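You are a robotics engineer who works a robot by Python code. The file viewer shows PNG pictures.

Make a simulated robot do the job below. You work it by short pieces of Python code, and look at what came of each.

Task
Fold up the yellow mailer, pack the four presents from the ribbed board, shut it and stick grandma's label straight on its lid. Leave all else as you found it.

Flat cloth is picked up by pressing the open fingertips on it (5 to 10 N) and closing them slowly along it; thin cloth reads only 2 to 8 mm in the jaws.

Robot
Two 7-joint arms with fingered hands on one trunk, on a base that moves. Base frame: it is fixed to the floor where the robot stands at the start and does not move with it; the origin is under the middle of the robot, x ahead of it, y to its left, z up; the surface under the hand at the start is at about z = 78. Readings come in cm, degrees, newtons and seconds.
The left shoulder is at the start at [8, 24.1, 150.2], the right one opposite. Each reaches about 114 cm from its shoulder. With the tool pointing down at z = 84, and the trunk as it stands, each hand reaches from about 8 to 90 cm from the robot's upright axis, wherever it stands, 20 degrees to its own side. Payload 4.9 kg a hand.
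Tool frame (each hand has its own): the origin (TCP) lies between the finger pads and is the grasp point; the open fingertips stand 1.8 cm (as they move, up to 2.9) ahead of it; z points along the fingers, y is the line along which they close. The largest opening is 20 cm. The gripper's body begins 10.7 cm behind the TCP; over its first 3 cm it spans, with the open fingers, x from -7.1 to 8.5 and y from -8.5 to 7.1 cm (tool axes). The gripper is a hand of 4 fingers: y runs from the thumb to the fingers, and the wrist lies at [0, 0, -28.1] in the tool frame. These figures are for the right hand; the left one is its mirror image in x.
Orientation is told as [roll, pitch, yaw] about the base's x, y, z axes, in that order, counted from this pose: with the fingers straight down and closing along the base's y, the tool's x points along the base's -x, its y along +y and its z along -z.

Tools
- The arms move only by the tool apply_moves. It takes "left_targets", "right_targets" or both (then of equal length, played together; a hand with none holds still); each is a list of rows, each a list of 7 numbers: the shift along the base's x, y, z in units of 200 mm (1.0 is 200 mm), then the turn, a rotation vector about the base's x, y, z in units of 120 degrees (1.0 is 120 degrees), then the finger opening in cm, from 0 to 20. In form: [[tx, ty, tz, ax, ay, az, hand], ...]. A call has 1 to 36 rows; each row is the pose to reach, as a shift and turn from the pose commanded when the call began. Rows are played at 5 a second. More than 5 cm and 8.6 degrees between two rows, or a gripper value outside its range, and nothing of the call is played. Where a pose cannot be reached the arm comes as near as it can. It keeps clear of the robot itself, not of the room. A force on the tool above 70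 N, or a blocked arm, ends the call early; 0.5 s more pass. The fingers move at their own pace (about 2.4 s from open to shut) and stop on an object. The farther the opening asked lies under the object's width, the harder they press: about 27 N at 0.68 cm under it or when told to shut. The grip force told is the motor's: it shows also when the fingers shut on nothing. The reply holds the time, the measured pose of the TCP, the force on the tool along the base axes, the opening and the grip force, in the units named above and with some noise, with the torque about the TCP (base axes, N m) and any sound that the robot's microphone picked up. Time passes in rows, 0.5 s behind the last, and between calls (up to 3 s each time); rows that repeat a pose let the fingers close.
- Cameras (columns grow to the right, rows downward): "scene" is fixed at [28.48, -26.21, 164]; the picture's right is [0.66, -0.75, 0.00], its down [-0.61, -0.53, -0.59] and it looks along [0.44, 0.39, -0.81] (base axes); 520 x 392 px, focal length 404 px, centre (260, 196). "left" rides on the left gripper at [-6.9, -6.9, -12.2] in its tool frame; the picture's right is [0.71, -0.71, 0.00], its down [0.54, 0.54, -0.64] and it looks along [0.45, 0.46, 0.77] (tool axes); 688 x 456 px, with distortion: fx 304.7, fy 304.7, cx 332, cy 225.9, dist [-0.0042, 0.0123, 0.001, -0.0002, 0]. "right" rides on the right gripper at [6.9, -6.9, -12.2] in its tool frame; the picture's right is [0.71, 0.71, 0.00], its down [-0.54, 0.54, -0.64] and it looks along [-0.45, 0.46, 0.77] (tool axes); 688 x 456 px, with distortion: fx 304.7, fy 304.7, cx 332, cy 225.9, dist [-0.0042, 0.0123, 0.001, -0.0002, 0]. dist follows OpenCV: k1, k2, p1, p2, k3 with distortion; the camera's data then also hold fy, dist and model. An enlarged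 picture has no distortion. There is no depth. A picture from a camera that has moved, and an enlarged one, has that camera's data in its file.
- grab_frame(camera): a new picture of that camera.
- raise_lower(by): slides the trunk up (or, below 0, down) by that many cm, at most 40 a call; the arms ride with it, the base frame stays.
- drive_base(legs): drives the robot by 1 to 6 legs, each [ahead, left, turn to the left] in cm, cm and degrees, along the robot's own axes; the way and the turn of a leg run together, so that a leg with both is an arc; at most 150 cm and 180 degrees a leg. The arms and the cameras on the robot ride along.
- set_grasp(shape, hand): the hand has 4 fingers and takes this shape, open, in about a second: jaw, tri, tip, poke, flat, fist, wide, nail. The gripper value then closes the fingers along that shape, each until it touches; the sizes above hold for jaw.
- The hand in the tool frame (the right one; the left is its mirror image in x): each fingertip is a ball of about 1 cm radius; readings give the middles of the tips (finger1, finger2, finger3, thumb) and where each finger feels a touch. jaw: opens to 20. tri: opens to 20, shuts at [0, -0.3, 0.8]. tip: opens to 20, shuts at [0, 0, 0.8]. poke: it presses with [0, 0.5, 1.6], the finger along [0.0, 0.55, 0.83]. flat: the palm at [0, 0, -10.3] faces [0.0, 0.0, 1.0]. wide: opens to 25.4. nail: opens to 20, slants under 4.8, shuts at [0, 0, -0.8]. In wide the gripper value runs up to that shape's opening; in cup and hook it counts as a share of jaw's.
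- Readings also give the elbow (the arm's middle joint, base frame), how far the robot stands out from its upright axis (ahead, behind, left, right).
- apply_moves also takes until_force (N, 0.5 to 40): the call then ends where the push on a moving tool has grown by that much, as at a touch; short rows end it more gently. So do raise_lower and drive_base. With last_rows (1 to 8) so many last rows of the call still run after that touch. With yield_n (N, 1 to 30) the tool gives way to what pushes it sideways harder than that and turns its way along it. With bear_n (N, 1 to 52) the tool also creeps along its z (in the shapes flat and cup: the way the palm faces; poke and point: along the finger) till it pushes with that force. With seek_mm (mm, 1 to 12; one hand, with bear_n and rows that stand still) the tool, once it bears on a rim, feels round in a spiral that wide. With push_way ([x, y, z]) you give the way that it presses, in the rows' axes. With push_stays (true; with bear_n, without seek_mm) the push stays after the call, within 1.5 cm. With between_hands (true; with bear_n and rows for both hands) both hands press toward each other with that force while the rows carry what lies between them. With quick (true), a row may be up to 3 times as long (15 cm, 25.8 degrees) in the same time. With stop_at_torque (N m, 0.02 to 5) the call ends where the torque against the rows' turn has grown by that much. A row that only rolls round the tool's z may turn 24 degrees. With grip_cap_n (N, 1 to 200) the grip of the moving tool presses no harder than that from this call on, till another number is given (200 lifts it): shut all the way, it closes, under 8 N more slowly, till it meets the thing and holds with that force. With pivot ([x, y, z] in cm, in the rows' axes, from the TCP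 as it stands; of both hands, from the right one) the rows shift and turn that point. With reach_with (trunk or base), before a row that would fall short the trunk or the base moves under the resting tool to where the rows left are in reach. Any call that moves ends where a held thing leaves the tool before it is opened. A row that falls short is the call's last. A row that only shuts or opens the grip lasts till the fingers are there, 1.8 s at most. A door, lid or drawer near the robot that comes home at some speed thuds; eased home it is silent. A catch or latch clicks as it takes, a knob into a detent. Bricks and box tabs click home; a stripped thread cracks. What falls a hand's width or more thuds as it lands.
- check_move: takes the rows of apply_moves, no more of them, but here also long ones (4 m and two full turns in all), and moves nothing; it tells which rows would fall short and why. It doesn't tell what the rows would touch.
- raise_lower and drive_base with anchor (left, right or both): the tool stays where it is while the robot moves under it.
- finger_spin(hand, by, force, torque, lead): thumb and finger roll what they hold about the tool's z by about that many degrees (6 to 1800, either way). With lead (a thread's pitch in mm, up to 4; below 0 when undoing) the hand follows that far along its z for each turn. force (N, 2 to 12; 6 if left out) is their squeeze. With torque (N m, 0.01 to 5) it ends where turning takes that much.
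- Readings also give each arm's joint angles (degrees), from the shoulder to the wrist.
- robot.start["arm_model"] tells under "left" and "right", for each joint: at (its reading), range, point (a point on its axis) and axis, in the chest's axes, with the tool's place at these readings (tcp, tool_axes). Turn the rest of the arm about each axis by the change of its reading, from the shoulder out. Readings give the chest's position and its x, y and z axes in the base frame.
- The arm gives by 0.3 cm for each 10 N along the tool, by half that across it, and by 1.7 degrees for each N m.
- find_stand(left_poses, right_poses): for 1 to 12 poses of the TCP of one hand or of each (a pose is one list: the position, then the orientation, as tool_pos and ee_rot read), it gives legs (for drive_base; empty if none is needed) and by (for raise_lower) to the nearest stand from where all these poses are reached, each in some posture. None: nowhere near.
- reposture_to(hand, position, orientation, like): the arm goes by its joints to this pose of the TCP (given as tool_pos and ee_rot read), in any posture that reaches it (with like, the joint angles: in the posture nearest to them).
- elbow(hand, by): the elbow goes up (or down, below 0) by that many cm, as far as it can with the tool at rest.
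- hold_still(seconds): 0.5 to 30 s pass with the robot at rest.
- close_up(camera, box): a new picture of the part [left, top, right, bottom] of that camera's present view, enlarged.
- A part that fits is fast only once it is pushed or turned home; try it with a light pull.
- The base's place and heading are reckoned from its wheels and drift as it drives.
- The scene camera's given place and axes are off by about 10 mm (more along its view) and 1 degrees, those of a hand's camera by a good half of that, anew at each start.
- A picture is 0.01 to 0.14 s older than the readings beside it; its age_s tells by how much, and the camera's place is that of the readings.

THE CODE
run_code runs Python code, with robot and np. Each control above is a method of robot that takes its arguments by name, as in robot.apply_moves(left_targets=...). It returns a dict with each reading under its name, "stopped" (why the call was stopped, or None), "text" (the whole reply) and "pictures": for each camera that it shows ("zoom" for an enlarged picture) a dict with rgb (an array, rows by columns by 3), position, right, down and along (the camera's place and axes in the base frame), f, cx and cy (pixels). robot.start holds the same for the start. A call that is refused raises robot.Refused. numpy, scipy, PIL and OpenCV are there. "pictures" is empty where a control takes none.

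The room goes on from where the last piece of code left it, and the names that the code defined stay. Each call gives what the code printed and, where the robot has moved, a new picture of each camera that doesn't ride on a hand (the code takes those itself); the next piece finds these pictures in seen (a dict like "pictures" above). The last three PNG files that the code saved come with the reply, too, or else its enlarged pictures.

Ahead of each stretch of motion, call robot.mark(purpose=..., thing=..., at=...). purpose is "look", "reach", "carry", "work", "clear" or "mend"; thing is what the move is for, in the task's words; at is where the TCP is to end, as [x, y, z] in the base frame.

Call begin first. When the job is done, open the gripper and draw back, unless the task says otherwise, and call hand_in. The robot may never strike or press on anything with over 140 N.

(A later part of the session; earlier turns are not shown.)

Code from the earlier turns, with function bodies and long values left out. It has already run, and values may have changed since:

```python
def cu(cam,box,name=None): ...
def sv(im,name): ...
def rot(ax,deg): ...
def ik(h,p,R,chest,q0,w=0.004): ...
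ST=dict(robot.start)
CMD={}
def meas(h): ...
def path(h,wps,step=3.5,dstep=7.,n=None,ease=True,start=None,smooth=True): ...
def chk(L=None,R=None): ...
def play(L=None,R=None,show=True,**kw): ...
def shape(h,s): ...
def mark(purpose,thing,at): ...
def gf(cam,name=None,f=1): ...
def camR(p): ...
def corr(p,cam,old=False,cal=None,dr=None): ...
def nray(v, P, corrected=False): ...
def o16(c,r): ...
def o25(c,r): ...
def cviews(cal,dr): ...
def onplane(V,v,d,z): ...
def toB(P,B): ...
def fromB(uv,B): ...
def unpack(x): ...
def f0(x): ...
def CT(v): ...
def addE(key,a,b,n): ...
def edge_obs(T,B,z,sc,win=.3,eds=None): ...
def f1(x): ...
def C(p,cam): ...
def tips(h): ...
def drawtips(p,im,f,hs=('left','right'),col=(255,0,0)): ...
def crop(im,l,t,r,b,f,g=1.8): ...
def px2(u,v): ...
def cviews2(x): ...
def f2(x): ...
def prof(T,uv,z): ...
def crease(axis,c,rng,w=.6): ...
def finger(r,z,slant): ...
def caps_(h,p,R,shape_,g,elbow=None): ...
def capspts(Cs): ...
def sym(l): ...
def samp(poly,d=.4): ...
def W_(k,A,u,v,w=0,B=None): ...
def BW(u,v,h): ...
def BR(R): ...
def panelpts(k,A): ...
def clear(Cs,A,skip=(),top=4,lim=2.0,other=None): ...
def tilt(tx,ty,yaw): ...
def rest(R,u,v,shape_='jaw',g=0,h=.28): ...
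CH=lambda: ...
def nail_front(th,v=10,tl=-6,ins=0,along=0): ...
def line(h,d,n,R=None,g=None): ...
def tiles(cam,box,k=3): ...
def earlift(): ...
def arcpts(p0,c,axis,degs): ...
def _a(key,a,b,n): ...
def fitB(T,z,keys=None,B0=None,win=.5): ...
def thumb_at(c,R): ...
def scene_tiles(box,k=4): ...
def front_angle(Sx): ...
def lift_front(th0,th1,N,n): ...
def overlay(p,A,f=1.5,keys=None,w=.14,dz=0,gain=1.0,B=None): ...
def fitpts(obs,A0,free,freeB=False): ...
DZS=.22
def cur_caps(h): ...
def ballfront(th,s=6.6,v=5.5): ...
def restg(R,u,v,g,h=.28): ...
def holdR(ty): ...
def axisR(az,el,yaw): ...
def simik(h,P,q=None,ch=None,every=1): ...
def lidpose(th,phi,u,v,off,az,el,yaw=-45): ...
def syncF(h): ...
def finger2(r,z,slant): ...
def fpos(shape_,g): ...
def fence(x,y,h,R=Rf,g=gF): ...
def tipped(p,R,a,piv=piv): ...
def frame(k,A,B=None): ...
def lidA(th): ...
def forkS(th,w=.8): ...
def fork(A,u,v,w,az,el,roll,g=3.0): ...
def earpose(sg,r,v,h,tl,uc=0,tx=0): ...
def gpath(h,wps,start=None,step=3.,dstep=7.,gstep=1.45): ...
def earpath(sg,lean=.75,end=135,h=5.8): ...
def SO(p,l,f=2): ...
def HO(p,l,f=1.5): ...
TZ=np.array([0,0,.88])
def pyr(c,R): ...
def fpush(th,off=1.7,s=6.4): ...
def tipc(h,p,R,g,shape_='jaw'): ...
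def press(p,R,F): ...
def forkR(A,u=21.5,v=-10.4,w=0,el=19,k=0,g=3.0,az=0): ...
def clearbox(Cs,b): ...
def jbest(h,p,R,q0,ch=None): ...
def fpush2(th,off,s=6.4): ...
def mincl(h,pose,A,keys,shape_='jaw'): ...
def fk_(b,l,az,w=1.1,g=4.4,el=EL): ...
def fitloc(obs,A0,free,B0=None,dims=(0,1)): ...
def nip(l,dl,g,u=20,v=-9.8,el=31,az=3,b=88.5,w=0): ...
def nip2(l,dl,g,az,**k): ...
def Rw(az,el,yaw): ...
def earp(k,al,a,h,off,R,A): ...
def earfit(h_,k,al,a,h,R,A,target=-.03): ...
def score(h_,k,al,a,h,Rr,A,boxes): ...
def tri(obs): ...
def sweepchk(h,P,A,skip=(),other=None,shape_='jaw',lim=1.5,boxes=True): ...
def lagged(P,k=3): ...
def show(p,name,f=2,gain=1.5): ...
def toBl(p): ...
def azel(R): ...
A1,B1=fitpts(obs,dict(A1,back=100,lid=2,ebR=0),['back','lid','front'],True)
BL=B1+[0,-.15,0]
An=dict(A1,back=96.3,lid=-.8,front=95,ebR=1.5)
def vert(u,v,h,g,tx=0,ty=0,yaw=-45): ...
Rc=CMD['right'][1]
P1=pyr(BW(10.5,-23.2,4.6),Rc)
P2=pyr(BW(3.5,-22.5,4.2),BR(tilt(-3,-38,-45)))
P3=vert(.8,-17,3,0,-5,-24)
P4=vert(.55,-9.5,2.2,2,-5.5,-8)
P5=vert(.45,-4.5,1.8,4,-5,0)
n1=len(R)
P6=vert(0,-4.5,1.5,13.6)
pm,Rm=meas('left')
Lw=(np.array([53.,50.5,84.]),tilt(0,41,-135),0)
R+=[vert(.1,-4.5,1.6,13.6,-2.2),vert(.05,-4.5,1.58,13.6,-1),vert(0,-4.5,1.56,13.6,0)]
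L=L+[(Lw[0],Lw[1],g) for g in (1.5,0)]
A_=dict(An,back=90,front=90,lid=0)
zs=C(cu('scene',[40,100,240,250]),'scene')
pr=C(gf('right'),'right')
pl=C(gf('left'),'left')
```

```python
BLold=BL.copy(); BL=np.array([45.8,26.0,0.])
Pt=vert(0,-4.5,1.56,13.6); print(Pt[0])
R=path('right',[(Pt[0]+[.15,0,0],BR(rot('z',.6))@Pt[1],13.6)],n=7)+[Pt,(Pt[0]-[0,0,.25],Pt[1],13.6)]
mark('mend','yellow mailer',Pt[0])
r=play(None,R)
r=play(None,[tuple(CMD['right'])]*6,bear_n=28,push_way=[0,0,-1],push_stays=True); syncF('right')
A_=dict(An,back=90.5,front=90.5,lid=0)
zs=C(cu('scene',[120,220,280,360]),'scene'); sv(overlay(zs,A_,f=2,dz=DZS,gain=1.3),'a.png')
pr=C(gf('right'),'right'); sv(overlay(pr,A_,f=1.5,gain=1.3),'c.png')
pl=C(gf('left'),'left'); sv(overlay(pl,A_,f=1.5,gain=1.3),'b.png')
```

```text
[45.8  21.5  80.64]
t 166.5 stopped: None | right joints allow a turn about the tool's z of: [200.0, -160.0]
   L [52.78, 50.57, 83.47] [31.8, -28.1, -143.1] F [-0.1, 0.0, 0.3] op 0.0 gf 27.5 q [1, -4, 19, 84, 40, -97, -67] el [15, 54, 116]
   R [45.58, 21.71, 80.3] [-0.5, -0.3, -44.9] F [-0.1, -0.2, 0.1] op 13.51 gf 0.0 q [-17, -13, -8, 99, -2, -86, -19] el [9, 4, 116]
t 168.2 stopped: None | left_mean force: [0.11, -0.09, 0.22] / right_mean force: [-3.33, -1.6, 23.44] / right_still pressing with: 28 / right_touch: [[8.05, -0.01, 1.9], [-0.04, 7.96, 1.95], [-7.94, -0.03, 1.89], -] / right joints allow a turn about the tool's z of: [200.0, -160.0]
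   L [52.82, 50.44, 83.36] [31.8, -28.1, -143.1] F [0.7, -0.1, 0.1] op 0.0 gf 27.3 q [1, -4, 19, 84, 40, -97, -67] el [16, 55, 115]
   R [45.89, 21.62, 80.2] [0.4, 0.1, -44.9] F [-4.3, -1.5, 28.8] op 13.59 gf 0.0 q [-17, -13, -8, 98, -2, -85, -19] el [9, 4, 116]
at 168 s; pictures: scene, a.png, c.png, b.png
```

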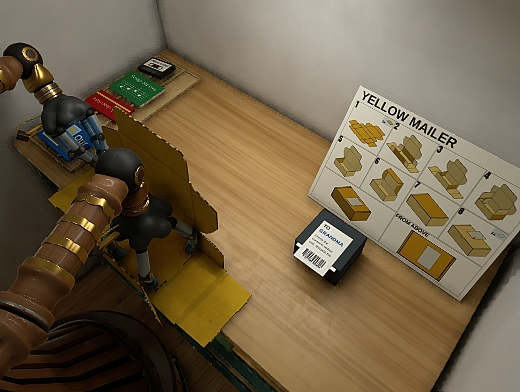

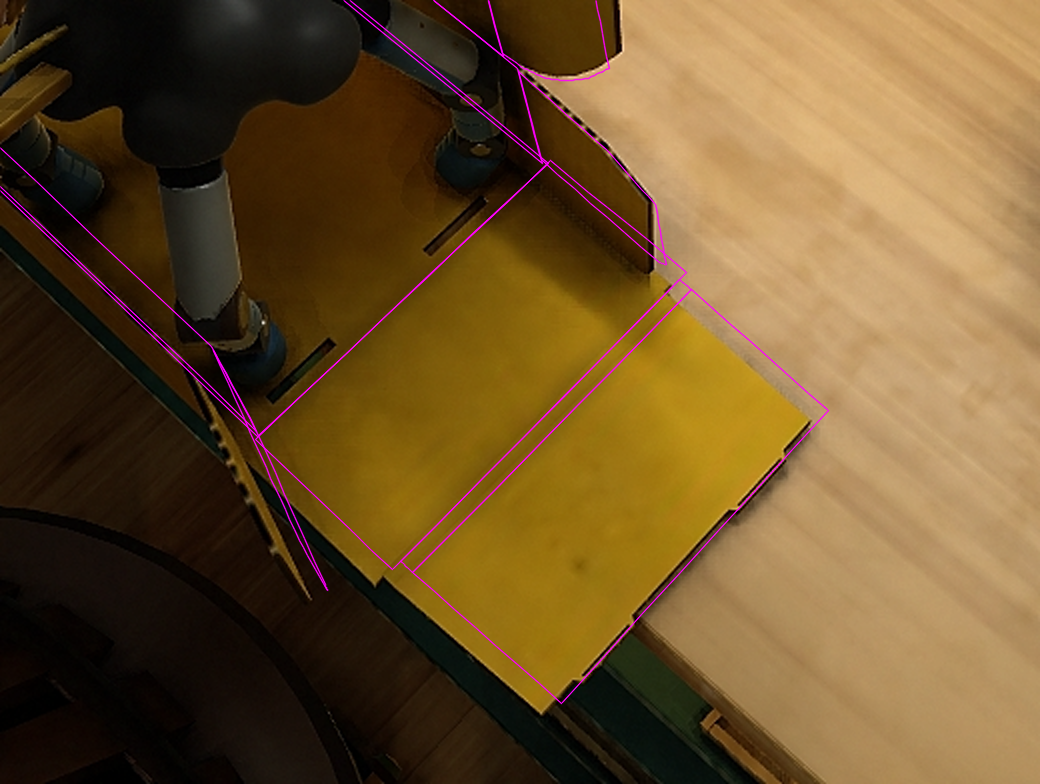

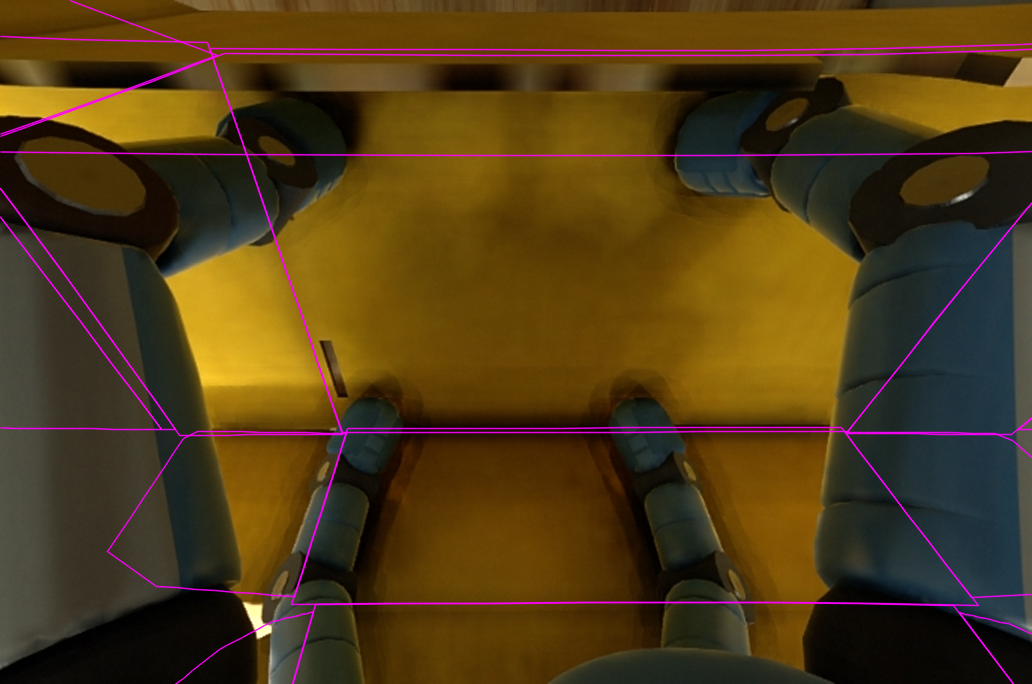

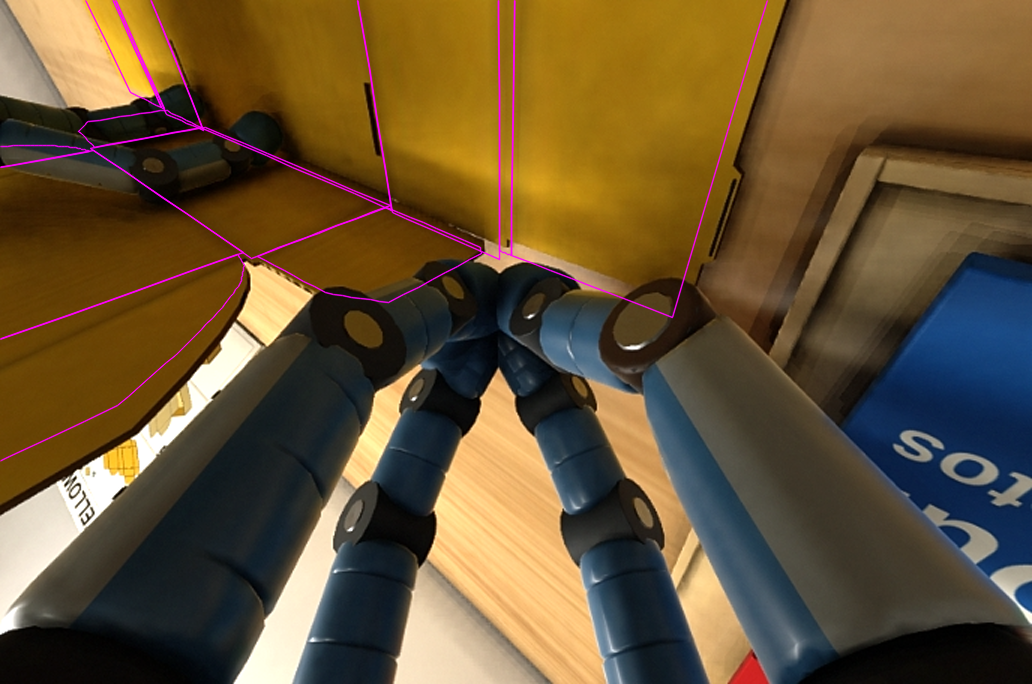

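```python
obs=SO(zs,[((809,421),'siR',(7.35,-28.42,.14)),((543,713),'siR',(-7.35,-28.42,.14)),((376,586),'soR',(-8.05,-20.14,.14)),((670,287),'soR',(8.05,-20.14,.14)),((488,202),'floor',(5.83,-11.92,.14)),((428,255),'floor',(2.54,-11.92,.14)),((272,403),'floor',(-5.83,-11.92,.14)),((650,203),'ebR',(13.9,-19.49,.14)),((617,53),'dR',(22.6,-18.1,.14)),((522,71),'back',(15.6,-12.02,.14))])
A1,B1=fitpts(obs,dict(An,back=86,lid=0),['back','lid','ebR'],True)
ob2=HO(pl,[((508,247),'soL',(8.05,20.14,.14)),((483,240),'ebL',(8.6,19.49,.14)),((380,154),'floor',(5.83,11.92,.14)),((371,83),'floor',(2.54,11.92,.14)),((250,258),'back',(15.6,12.02,.14)),((135,425),'dL',(22.6,18.1,.14))])
fitloc(ob2,A1,['back','lid'],B0=B1)
for f in (90,93):
    im=overlay(pr,dict(A1,front=f),f=1.5,gain=1.3,B=B1); sv(im,'c.png' if f==90 else 'a.png')
sv(overlay(pl,A1,f=1.5,gain=1.3,B=B1),'b.png')
```

```text
{'front': 95, 'back': np.float64(83.3), 'lid': np.float64(3.2), 'efR': -19, 'dR': 1, 'dL': 2, 'ebR': np.float64(1.8)} [44.94 26.12  0.11] res 0.27
{'back': np.float64(85.6), 'lid': np.float64(-2.2)} [0.11 0.16] res 0.26
at 168 s; pictures: c.png, a.png, b.png
```

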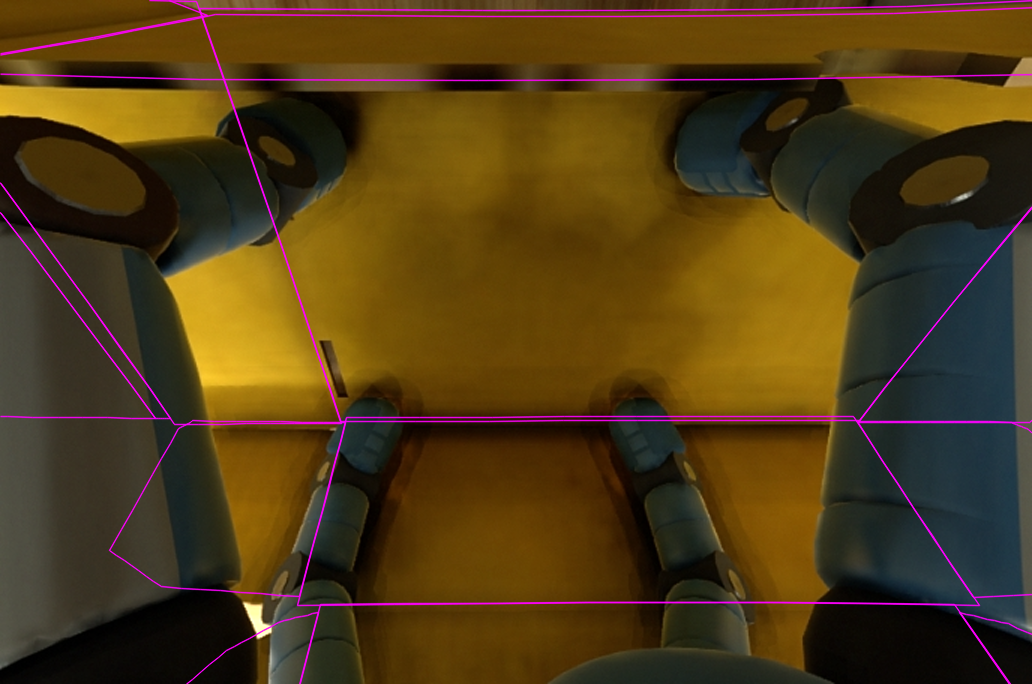

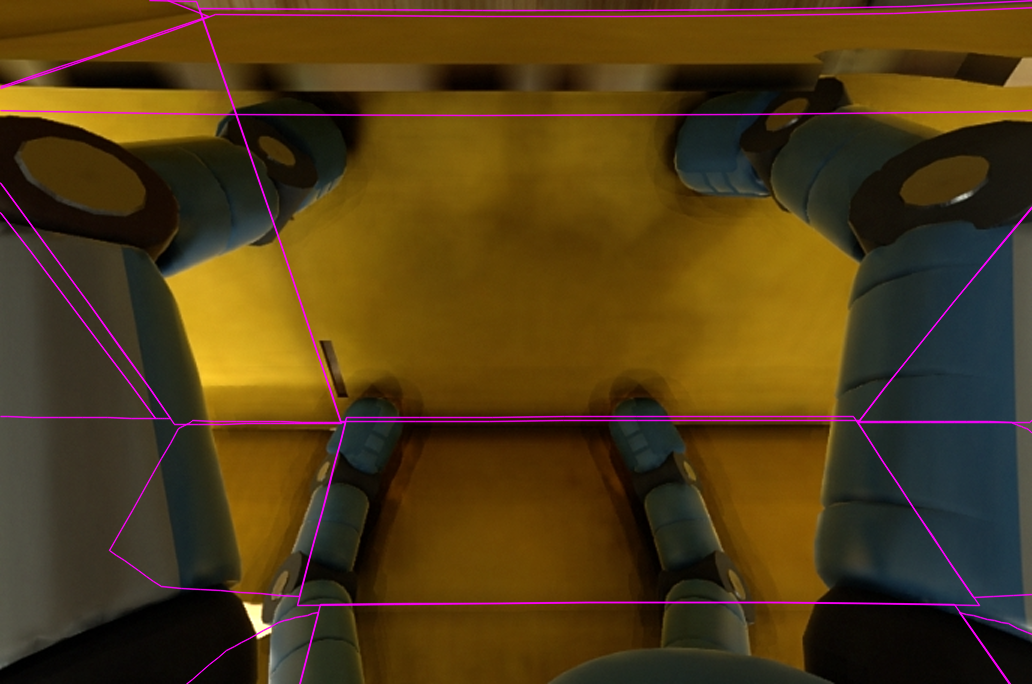

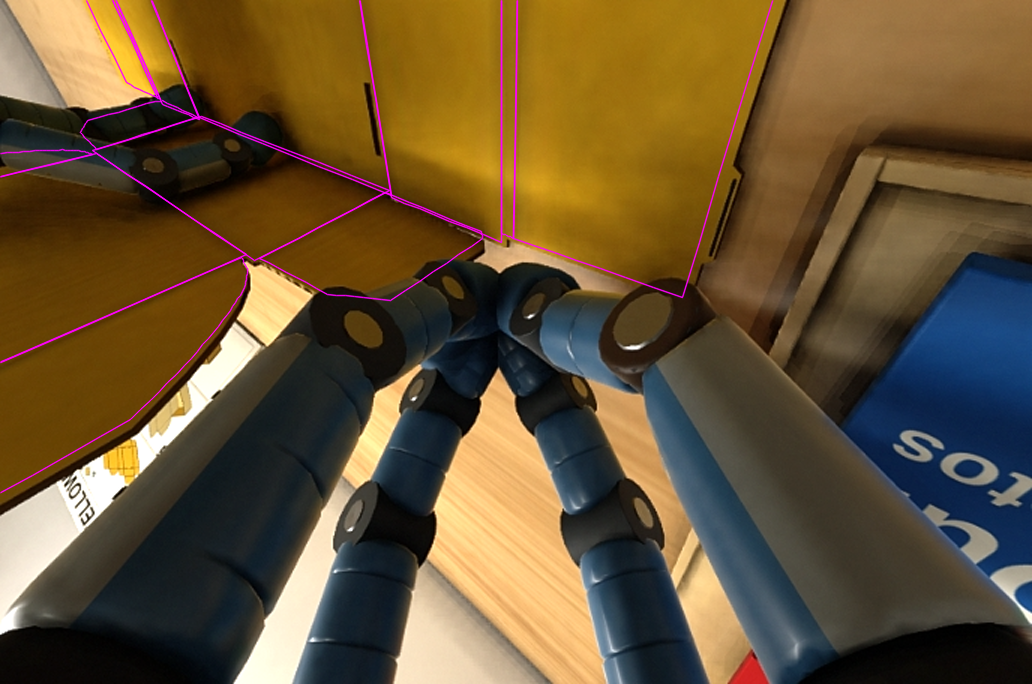

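```python
BL=np.array([45.07,26.2,.1]); An=dict(A1,back=84.5,lid=0,front=90,ebR=2)
hold=[(meas('right')[0],meas('right')[1],13.6)]
def RL(az,el): return Rw(az,el,-135)
E0,off=earfit('left','ebL',0,5.6,4.2,RL(86,47),An,target=.7)
S=[(10,5.6,4.1,86,47),(26,5.5,4.0,90,47),(46,5.3,3.8,97,45),(70,5.1,3.5,106,45)]
W=[]
for al,a,h,az,el in S:
    s,off=earfit('left','ebL',al,a,h,RL(az,el),An); W.append(s); Cs=caps_('left',s[0],s[1],'jaw',0)
    print(al,round(off,2),toBl(s[0]+s[1]@TZ).round(1),clear(Cs,dict(An,ebL=al),top=4,lim=2,other=caps_('right',*hold[0][:2],'jaw',13.6)))
La=path('left',[(E0[0]+[-.3,3.5,.5],E0[1],0),E0],step=1.8)
sweepchk('left',La,An,other=hold)
L=La+path('left',W,start=E0,step=1.6); o=simik('left',L,every=4); c=chk(L,None)
```

```text
10 2.89 [10.2 18.   4.1] [(-0.0, 'm0', 'ebL'), (0.1, 'd0', 'ebL'), (0.8, 'd3', 'ebL'), (1.0, 'm3', 'ebL')]
26 2.72 [ 8.3 18.2  4.1] [(0.0, 'd0', 'ebL'), (-0.0, 'm0', 'ebL'), (1.2, 'd3', 'ebL'), (1.7, 'm3', 'ebL')]
46 2.41 [ 6.2 17.4  4.1] [(0.0, 'd0', 'ebL'), (-0.0, 'm0', 'ebL'), (1.1, 'd3', 'ebL'), (1.3, 'd1', 'ebL')]
70 1.96 [ 4.2 15.6  4. ] [(-0.0, 'd0', 'ebL'), (0.1, 'm0', 'ebL'), (0.5, 'd1', 'ebL'), (1.0, 'd3', 'ebL')]
   0 [54.4 50.1 83.8] [  32.  -28. -143.] 0.0 [] 
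   1 [55.8 49.4 83.5] [  32.  -29. -143.] 0.0 [] 
   2 [56.8 48.4 83.3] [  31.  -31. -144.] 0.0 [] 
   3 [57.1 47.1 83. ] [  31.  -31. -144.] 0.0 [(1.3, 'd0', 'ebL'), (1.5, 'm0', 'ebL')] 
   4 [57.2 45.8 82.8] [  31.  -31. -144.] 0.0 [(1.0, 'm0', 'ebL'), (1.1, 'd0', 'ebL')] 
   5 [57.3 44.4 82.7] [  31.  -31. -144.] 0.0 [(0.7, 'm0', 'ebL'), (0.8, 'd0', 'ebL'), (1.2, 'm3', 'ebL')] 
   0 [54.4 50.1 83.8] [  1  -2  19  82  39 -97 -67] 0.0 [ 17.  54. 116.]
   4 [57.2 45.8 82.8] [ -1   2  17  75  39 -94 -64] 0.0 [ 20.  54. 116.]
   8 [53.5 45.  82.9] [ -2  -4  16  83  43 -92 -63] 0.0 [ 15.  54. 116.]
   12 [49.  42.4 82.7] [ -1 -17  11  93  50 -76 -67] 0.0 [  5.  54. 117.]
   12 [49.  42.4 82.7] [ -1 -17  11  93  50 -76 -67] 0.0 [  5.  54. 117.]
check: every row is in reach
left fingertips at the last pose, as now bent (base frame): [[48.4, 41.4, 81.9], [49.7, 41.5, 82.2], [49.7, 42.4, 81.3], [48.5, 42.4, 81.1]]
at 168 s; pictures: scene
```

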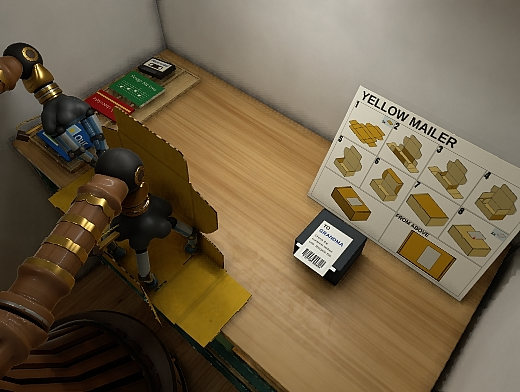

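```python
mark('work','back left ear of the yellow mailer',L[-1][0])
r=play(L,None)
A_=dict(An,ebL=70)
ps=C(gf('scene'),'scene'); sv(overlay(ps,A_,f=2,dz=DZS,gain=1.3),'a.png')
pr=C(gf('right'),'right'); sv(overlay(pr,A_,f=1.5,gain=1.3),'c.png')
pl=C(gf('left'),'left'); sv(overlay(pl,A_,f=1.5,gain=1.3),'b.png')
```

```text
t 172.1 stopped: None | left_touch: [[-3.59, 0.26, -0.48], -, -, -] / right_still pressing with: 28 / right_touch: [[7.82, -0.16, 1.93], [-0.18, 7.95, 2.0], [-8.0, -0.06, 1.94], -] / left joints allow a turn about the tool's z of: [110.0, -250.0]
   L [48.99, 42.59, 82.24] [41.4, -20.5, -142.8] F [1.0, 0.1, 0.2] op 0.0 gf 27.2 q [-2, -17, 12, 92, 50, -76, -68] el [6, 54, 116]
   R [45.68, 21.68, 80.21] [0.3, 0.1, -44.9] F [-4.0, -2.6, 28.3] op 13.67 gf 0.0 q [-17, -13, -8, 98, -2, -85, -19] el [9, 4, 116]
at 172 s; pictures: scene, a.png, c.png, b.png
```

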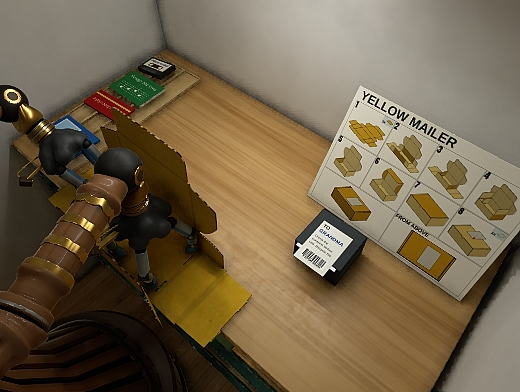

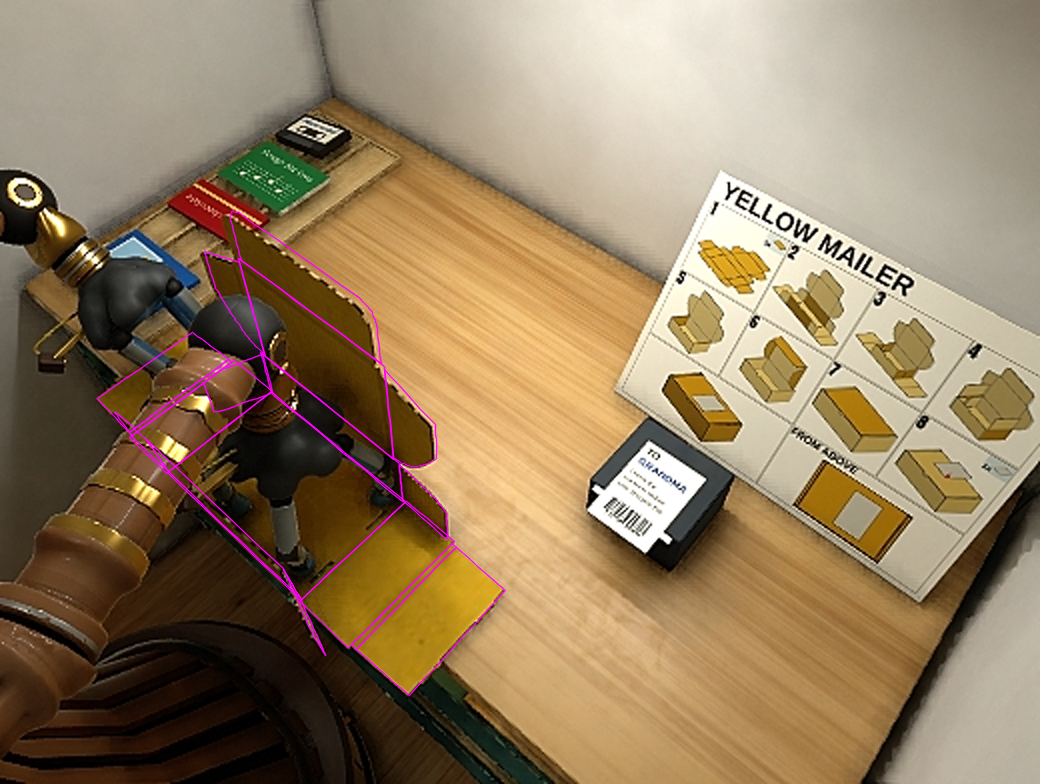

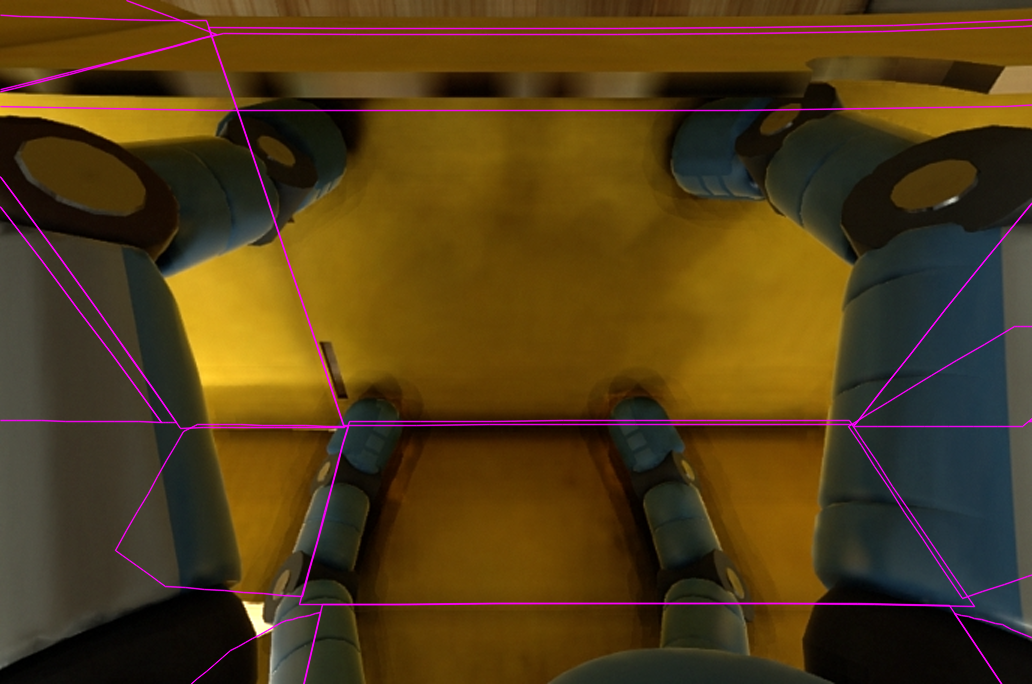

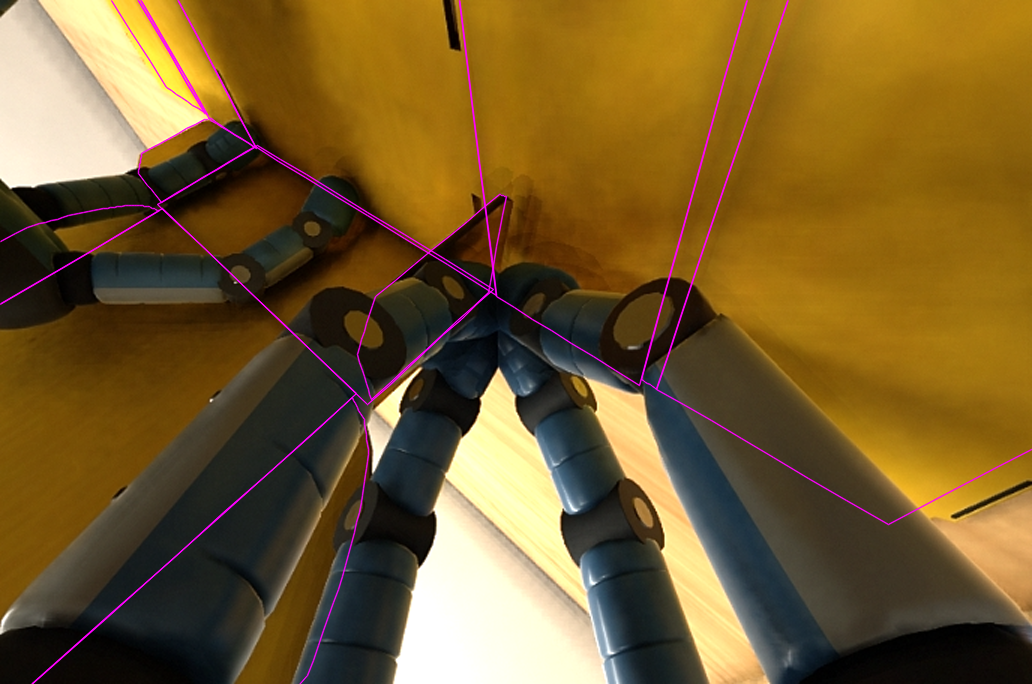

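```python
S=[(90,4.8,3.4,112,47),(112,5.3,3.3,114,48),(132,6.1,3.2,114,48)]
W=[]
for al,a,h,az,el in S:
    s,off=earfit('left','ebL',al,a,h,RL(az,el),An); W.append(s); Cs=caps_('left',s[0],s[1],'jaw',0)
    print(al,round(off,2),toBl(s[0]+s[1]@TZ).round(1),clear(Cs,dict(An,ebL=al),top=4,lim=2,other=caps_('right',*hold[0][:2],'jaw',13.6)))
L=path('left',W,step=1.5); Web=W
mark('work','back left ear of the yellow mailer',L[-1][0])
r=play(L,None)
A_=dict(An,ebL=132)
ps=C(gf('scene'),'scene'); sv(overlay(ps,A_,f=2,dz=DZS,gain=1.3),'a.png')
pr=C(gf('right'),'right'); sv(overlay(pr,A_,f=1.5,gain=1.3),'c.png')
pl=C(gf('left'),'left'); sv(overlay(pl,A_,f=1.5,gain=1.3),'b.png')
```

```text
90 1.76 [ 3.5 13.8  4. ] [(-0.0, 'd0', 'ebL'), (0.1, 'd1', 'ebL'), (0.6, 'm0', 'ebL'), (1.0, 'm1', 'ebL')]
112 1.8 [ 2.7 11.7  4. ] [(-0.0, 'd1', 'ebL'), (0.3, 'd0', 'ebL'), (0.7, 'm1', 'ebL'), (0.9, 'd2', 'ebL')]
132 1.89 [2.5 9.3 3.9] [(-0.0, 'd1', 'ebL'), (0.6, 'm1', 'ebL'), (0.7, 'd2', 'ebL'), (0.8, 'd0', 'ebL')]
t 173.8 stopped: None | left_touch: [-, [0.01, 3.58, -0.33], -, -] / right_still pressing with: 28 / right_touch: [[7.99, -0.18, 1.96], [-0.09, 7.79, 1.86], [-8.0, -0.18, 1.99], -] / left joints allow a turn about the tool's z of: [200.0, -70.0]
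   L [47.15, 36.12, 82.05] [40.6, -14.2, -140.0] F [0.4, 0.7, 0.8] op 0.0 gf 27.4 q [-3, -23, 2, 98, 44, -62, -61] el [1, 54, 118]
   R [45.7, 21.66, 80.17] [0.1, -0.1, -45.0] F [-4.6, -2.5, 27.1] op 13.62 gf 0.1 q [-17, -13, -8, 98, -2, -85, -19] el [9, 4, 116]
at 174 s; pictures: scene, a.png, c.png, b.png
```

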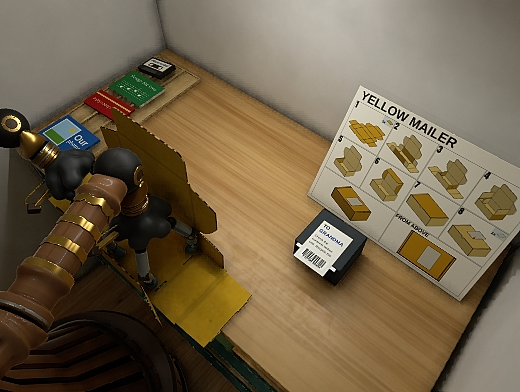

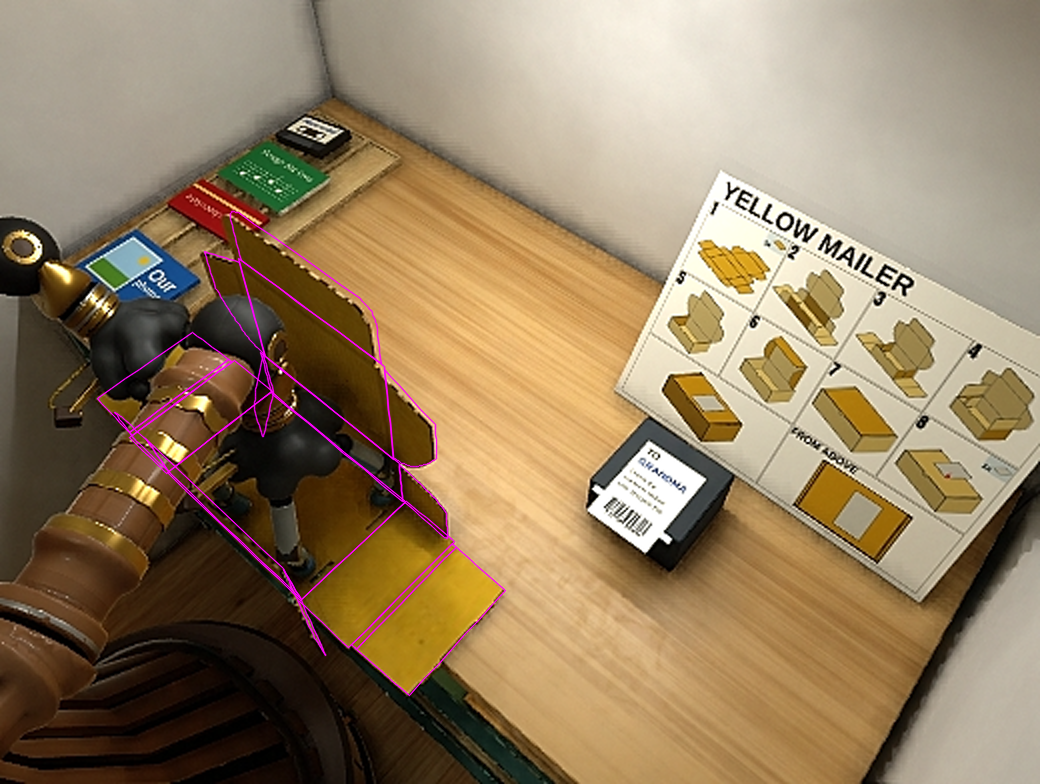

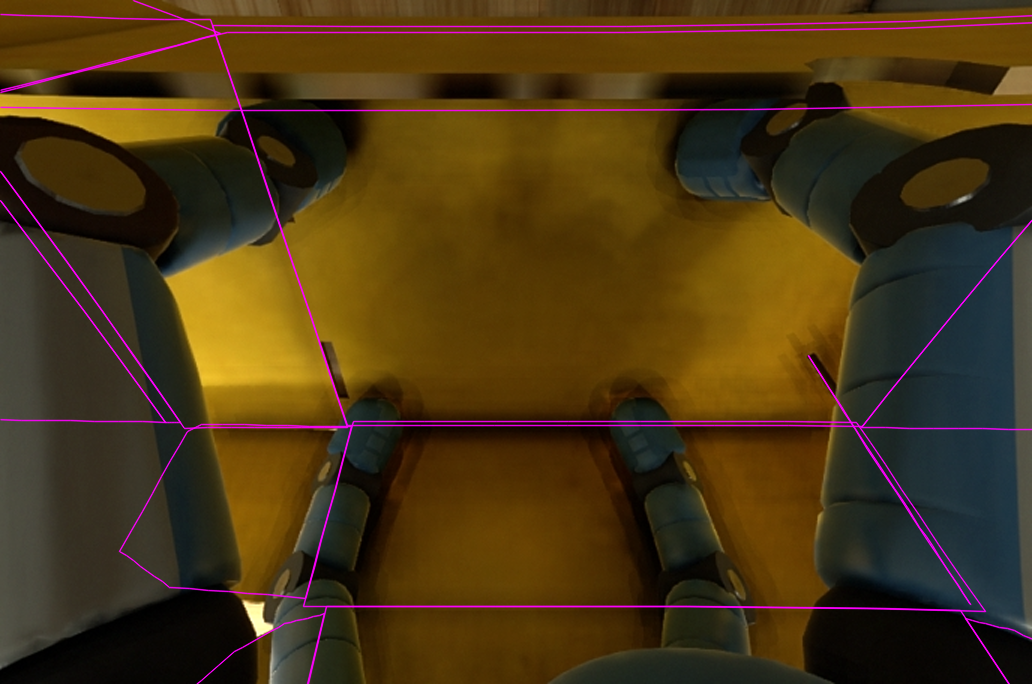

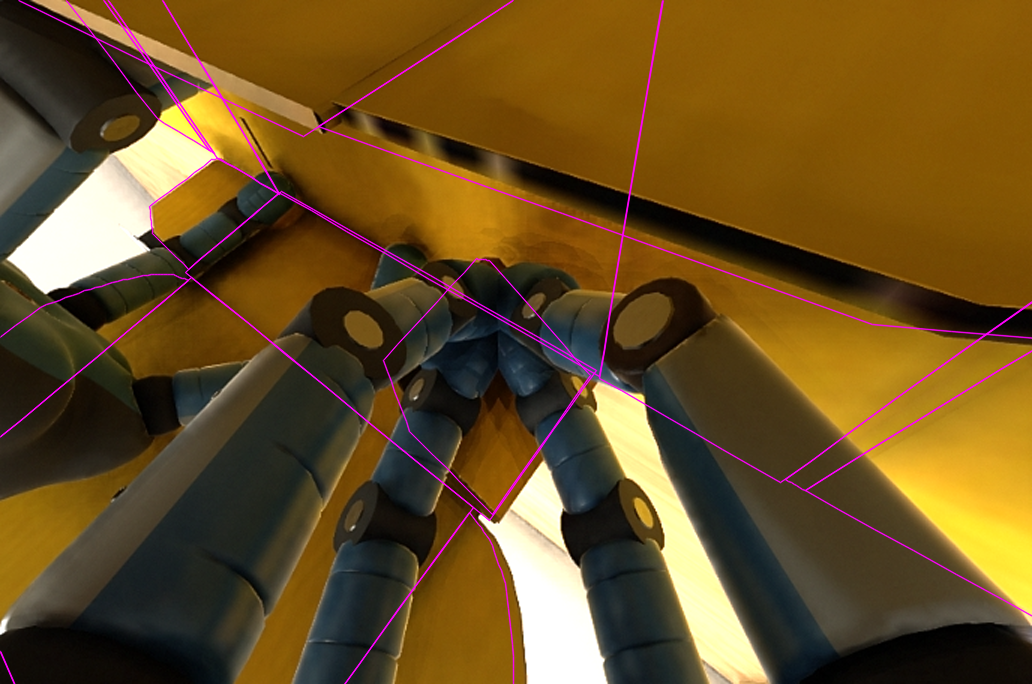

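```python
Wr=[Web[1],(Web[0][0]+[0,.6,0],Web[0][1],0),pyr(BW(2,17.5,4.2),RL(108,46))]
L=path('left',Wr,step=1.8)
mark('clear','back left ear of the yellow mailer',L[-1][0])
r=play(L,None)
A_=dict(An,ebL=90)
pl=C(gf('left'),'left'); sv(overlay(pl,A_,f=1.5,gain=1.3),'b.png')
zl=C(cu('left',[200,80,400,260]),'left'); sv(overlay(zl,A_,f=1.5,gain=1.3),'a.png')
```

```text
t 175.5 stopped: None | right_still pressing with: 28 / right_touch: [[7.99, -0.31, 1.92], [-0.04, 7.95, 1.87], [-8.04, -0.22, 1.92], -] / left joints allow a turn about the tool's z of: [110.0, -120.0]
   L [46.75, 44.47, 82.45] [41.3, -18.8, -142.1] F [0.0, -0.3, -0.3] op 0.0 gf 27.0 q [-2, -20, 13, 95, 51, -76, -70] el [3, 54, 117]
   R [45.71, 21.68, 80.16] [0.4, 0.1, -45.1] F [-5.1, -1.9, 27.2] op 13.63 gf 0.1 q [-17, -13, -8, 98, -2, -85, -19] el [9, 4, 116]
at 175 s; pictures: scene, b.png, a.png
```

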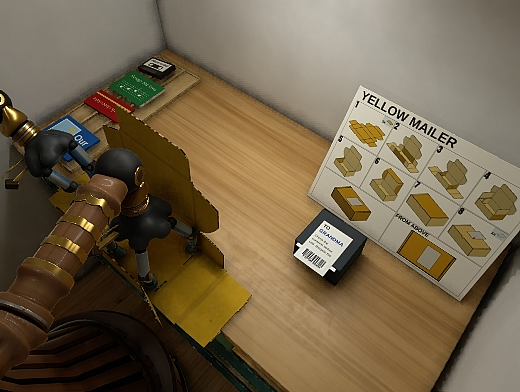

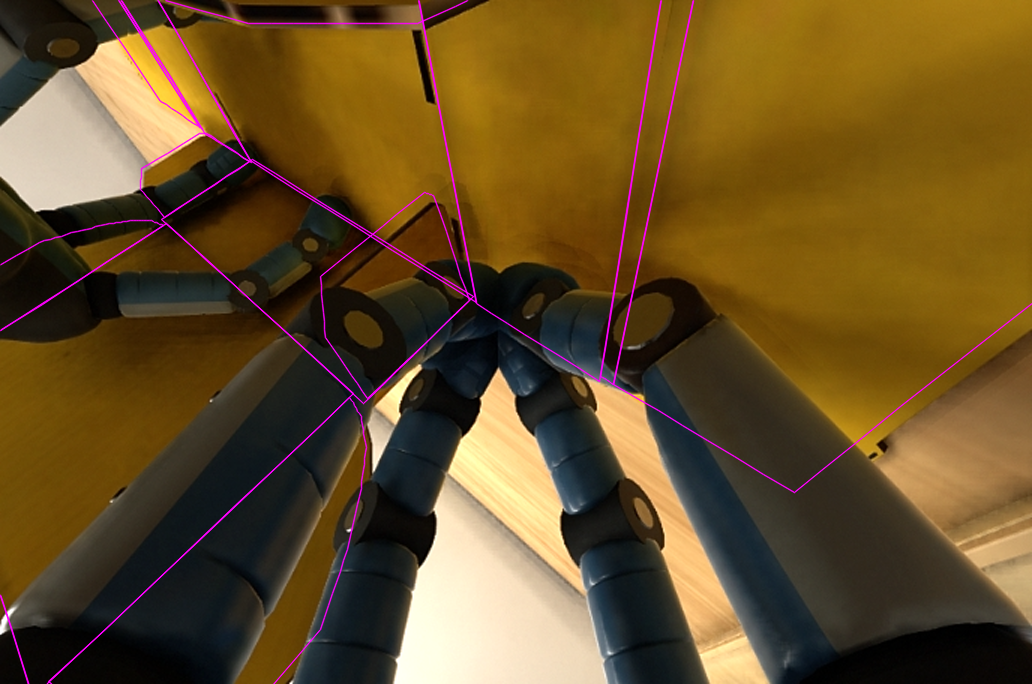

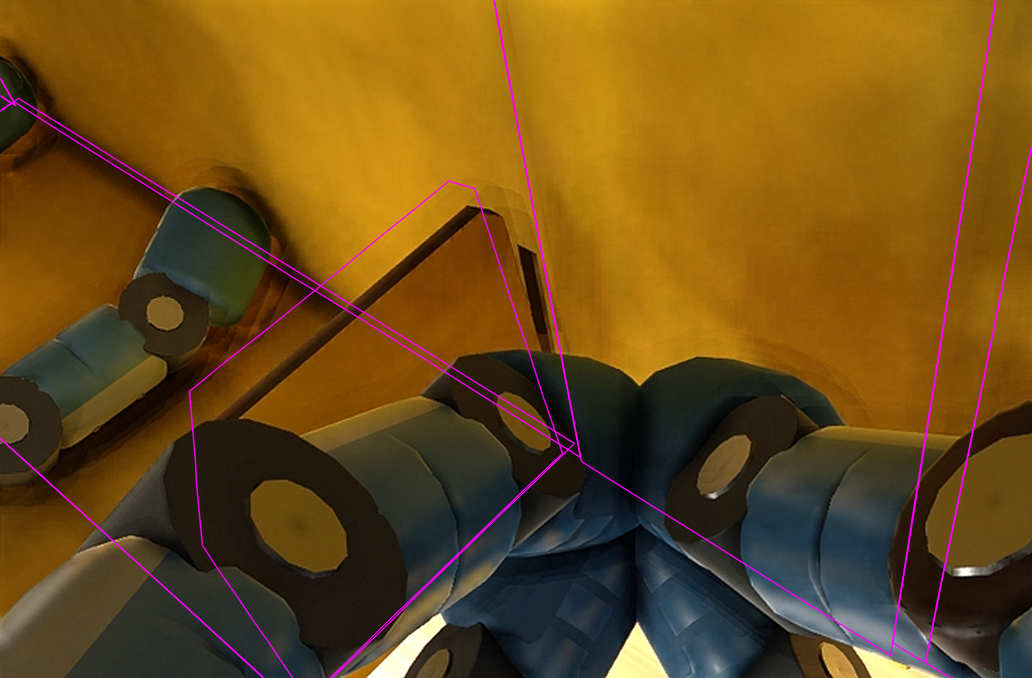

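```python
ob2=HO(zl,[((535,253),'floor',(2.54,11.92,.14)),((519,245),'floor',(2.54,11.46,.14)),((467,206),'ebL',(8.6,19.49,.14)),((480,207),'ebL',(8.6,19.49,-.14)),((497,213),'ebL',(8.2,19.05,-.14))])+HO(pl,[((435,104),'floor',(-2.54,11.92,.14)),((142,168),'ebR',(13.9,-19.49,.14))])
fitloc(ob2,dict(An,ebL=88),['ebL','back'])
zs=C(cu('scene',[90,100,240,260]),'scene'); sv(overlay(zs,dict(An,ebL=88),f=2,dz=DZS,gain=1.5),'a.png')
A_=dict(An,ebL=87,front=91)
for al,a,h,az,el in ((0,5.8,4,112,45),(20,5.6,4,106,45),(45,5.3,4,100,45),(70,5,4.2,95,45),(90,4.7,4.4,92,45),(112,4.9,4.5,88,45),(134,5.4,4.5,84,44)):
    s,off=earfit('left','efL',al,a,h,RL(az,el),A_); Cs=caps_('left',s[0],s[1],'jaw',0)
    print(al,round(off,2),toBl(s[0]+s[1]@TZ).round(1),clear(Cs,dict(A_,efL=al),top=5,lim=2,other=caps_('right',*hold[0][:2],'jaw',13.6)))
```

```text
{'ebL': np.float64(87.7), 'back': np.float64(83.9)} [0.09 0.19] res 0.19
0 2.09 [-9.9 17.8  4.2] [(-0.0, 'd2', 'efL'), (0.2, 'd1', 'efL'), (0.3, 'm1', 'efL'), (0.6, 'm2', 'efL'), (1.5, 'd3', 'efL')]
20 1.91 [-7.7 17.9  4.2] [(-0.0, 'd1', 'efL'), (0.2, 'd2', 'efL'), (0.2, 'm1', 'efL'), (1.1, 'm2', 'efL'), (1.2, 'd0', 'efL')]
45 1.93 [-5.5 17.1  4.1] [(-0.0, 'd1', 'efL'), (0.5, 'm1', 'efL'), (0.6, 'd2', 'efL'), (0.9, 'd0', 'efL'), (1.5, 'd3', 'efL')]
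70 1.84 [-3.8 15.5  4.3] [(-0.0, 'd1', 'efL'), (0.4, 'd0', 'efL'), (0.9, 'd2', 'efL'), (0.9, 'm1', 'efL'), (1.3, 'd3', 'efL')]
90 1.66 [-3.1 13.7  4.5] [(-0.0, 'd0', 'efL'), (0.0, 'd1', 'efL'), (1.0, 'd2', 'efL'), (1.0, 'd3', 'efL'), (1.0, 'm0', 'efL')]
112 1.87 [-2.6 11.9  4.6] [(-0.0, 'd0', 'efL'), (0.5, 'd1', 'efL'), (0.5, 'm0', 'efL'), (0.7, 'm1', 'ebL'), (0.8, 'd1', 'ebL')]
134 1.97 [-2.6  9.7  4.6] [(-0.0, 'd0', 'efL'), (0.2, 'm0', 'efL'), (0.3, 'm2', 'ebL'), (0.4, 'd2', 'ebL'), (0.7, 'd3', 'efL')]
at 175 s; pictures: a.png
```

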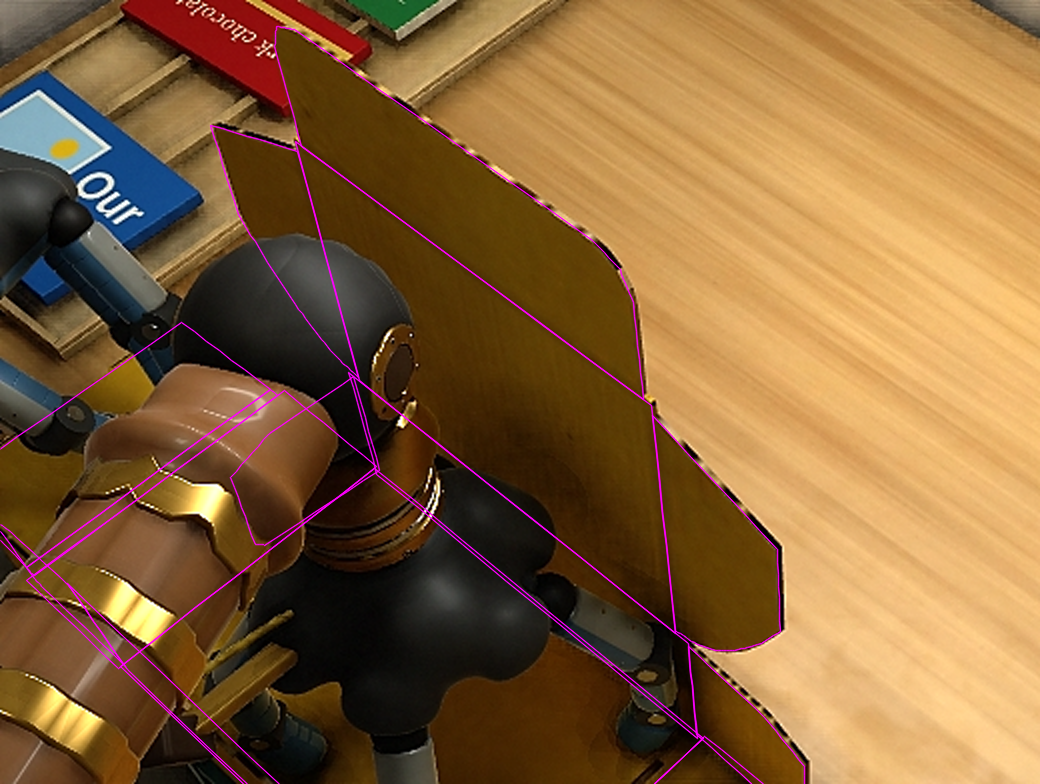

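```python
An=dict(An,ebL=87.7,back=84.3)
A_=dict(An,front=92)
E0,off=earfit('left','efL',0,5.9,3.2,RL(112,45),An,target=.8)
W=[]
for al,a,h,az,el in ((12,5.7,3.2,108,45),(28,5.5,3.2,104,45),(48,5.3,3.3,100,45),(70,5,3.7,95,45)):
    s,off=earfit('left','efL',al,a,h,RL(az,el),A_); W.append(s)
La=path('left',[pyr(BW(-1.5,21.8,4),RL(108,46)),pyr(BW(-7.5,23,3.7),RL(110,45)),pyr(BW(-11,21.3,3.4),RL(112,45)),E0],step=2.4)
sweepchk('left',La,An,other=hold)
L=La+path('left',W,start=E0,step=1.6); o=simik('left',L,every=4); c=chk(L,None)
if 'every row is in reach' in c['text']:
    mark('work','front left ear of the yellow mailer',L[-1][0])
    r=play(L,None)
    A_=dict(An,efL=70)
    pr=C(gf('right'),'right'); sv(overlay(pr,A_,f=1.5,gain=1.3),'c.png')
    pl=C(gf('left'),'left'); sv(overlay(pl,A_,f=1.5,gain=1.3),'b.png')
```

```text
0 [46.  45.9 82.9] [  41.  -18. -142.] 0.0 [] 
   1 [45.  47.3 82.8] [  41.  -18. -142.] 0.0 [] 
   2 [43.6 48.4 82.7] [  41.  -18. -142.] 0.0 [] 
   3 [41.8 49.1 82.6] [  41.  -18. -142.] 0.0 [] 
   4 [39.5 49.6 82.5] [  42.  -18. -142.] 0.0 [] 
   5 [37.3 49.8 82.4] [  42.  -17. -142.] 0.0 [] 
   6 [34.9 49.1 82.2] [  42.  -17. -141.] 0.0 [] 
   7 [33.8 48.  82.1] [  43.  -16. -141.] 0.0 [] 
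   8 [33.8 46.5 82.1] [  43.  -16. -141.] 0.0 [(1.2, 'd1', 'efL'), (1.2, 'm1', 'efL'), (1.3, 'd2', 'efL')] 
   9 [34.  44.7 82.1] [  43.  -16. -141.] 0.0 [(0.8, 'd2', 'efL'), (0.8, 'm1', 'efL'), (0.9, 'd1', 'efL')] 
   0 [46.  45.9 82.9] [ -1 -21  15  96  51 -77 -70] 0.0 [  2.  54. 117.]
   4 [39.5 49.6 82.5] [  1 -27  19  98  55 -79 -78] 0.0 [ -3.  54. 119.]
   8 [33.8 46.5 82.1] [  4 -35  14 102  57 -72 -81] 0.0 [ -8.  52. 121.]
   12 [37.3 44.7 82. ] [  2 -30  13  99  53 -77 -74] 0.0 [ -4.  53. 119.]
   16 [41.3 42.3 82.4] [ -1 -22  12  96  50 -84 -66] 0.0 [  2.  54. 117.]
   16 [41.3 42.3 82.4] [ -1 -22  12  96  50 -84 -66] 0.0 [  2.  54. 117.]
check: every row is in reach
left fingertips at the last pose, as now bent (base frame): [[40.5, 41.3, 81.7], [41.9, 41.3, 81.8], [41.8, 42.2, 80.9], [40.6, 42.3, 80.9]]
t 179.4 stopped: None | right_still pressing with: 28 / right_touch: [[7.93, -0.06, 1.91], [0.02, 7.95, 1.88], [-8.0, -0.08, 1.82], -] / left joints allow a turn about the tool's z of: [110.0, -100.0]
   L [41.08, 42.46, 81.97] [37.9, -27.5, -144.2] F [-1.6, 1.5, 2.0] op 0.0 gf 26.8 q [-2, -22, 12, 95, 50, -83, -66] el [2, 54, 117]
   R [45.75, 21.73, 80.18] [0.2, 0.1, -45.2] F [-3.1, -1.6, 28.3] op 13.62 gf 0.0 q [-17, -13, -8, 98, -2, -85, -19] el [9, 3, 116]
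at 180 s; pictures: scene, c.png, b.png
```

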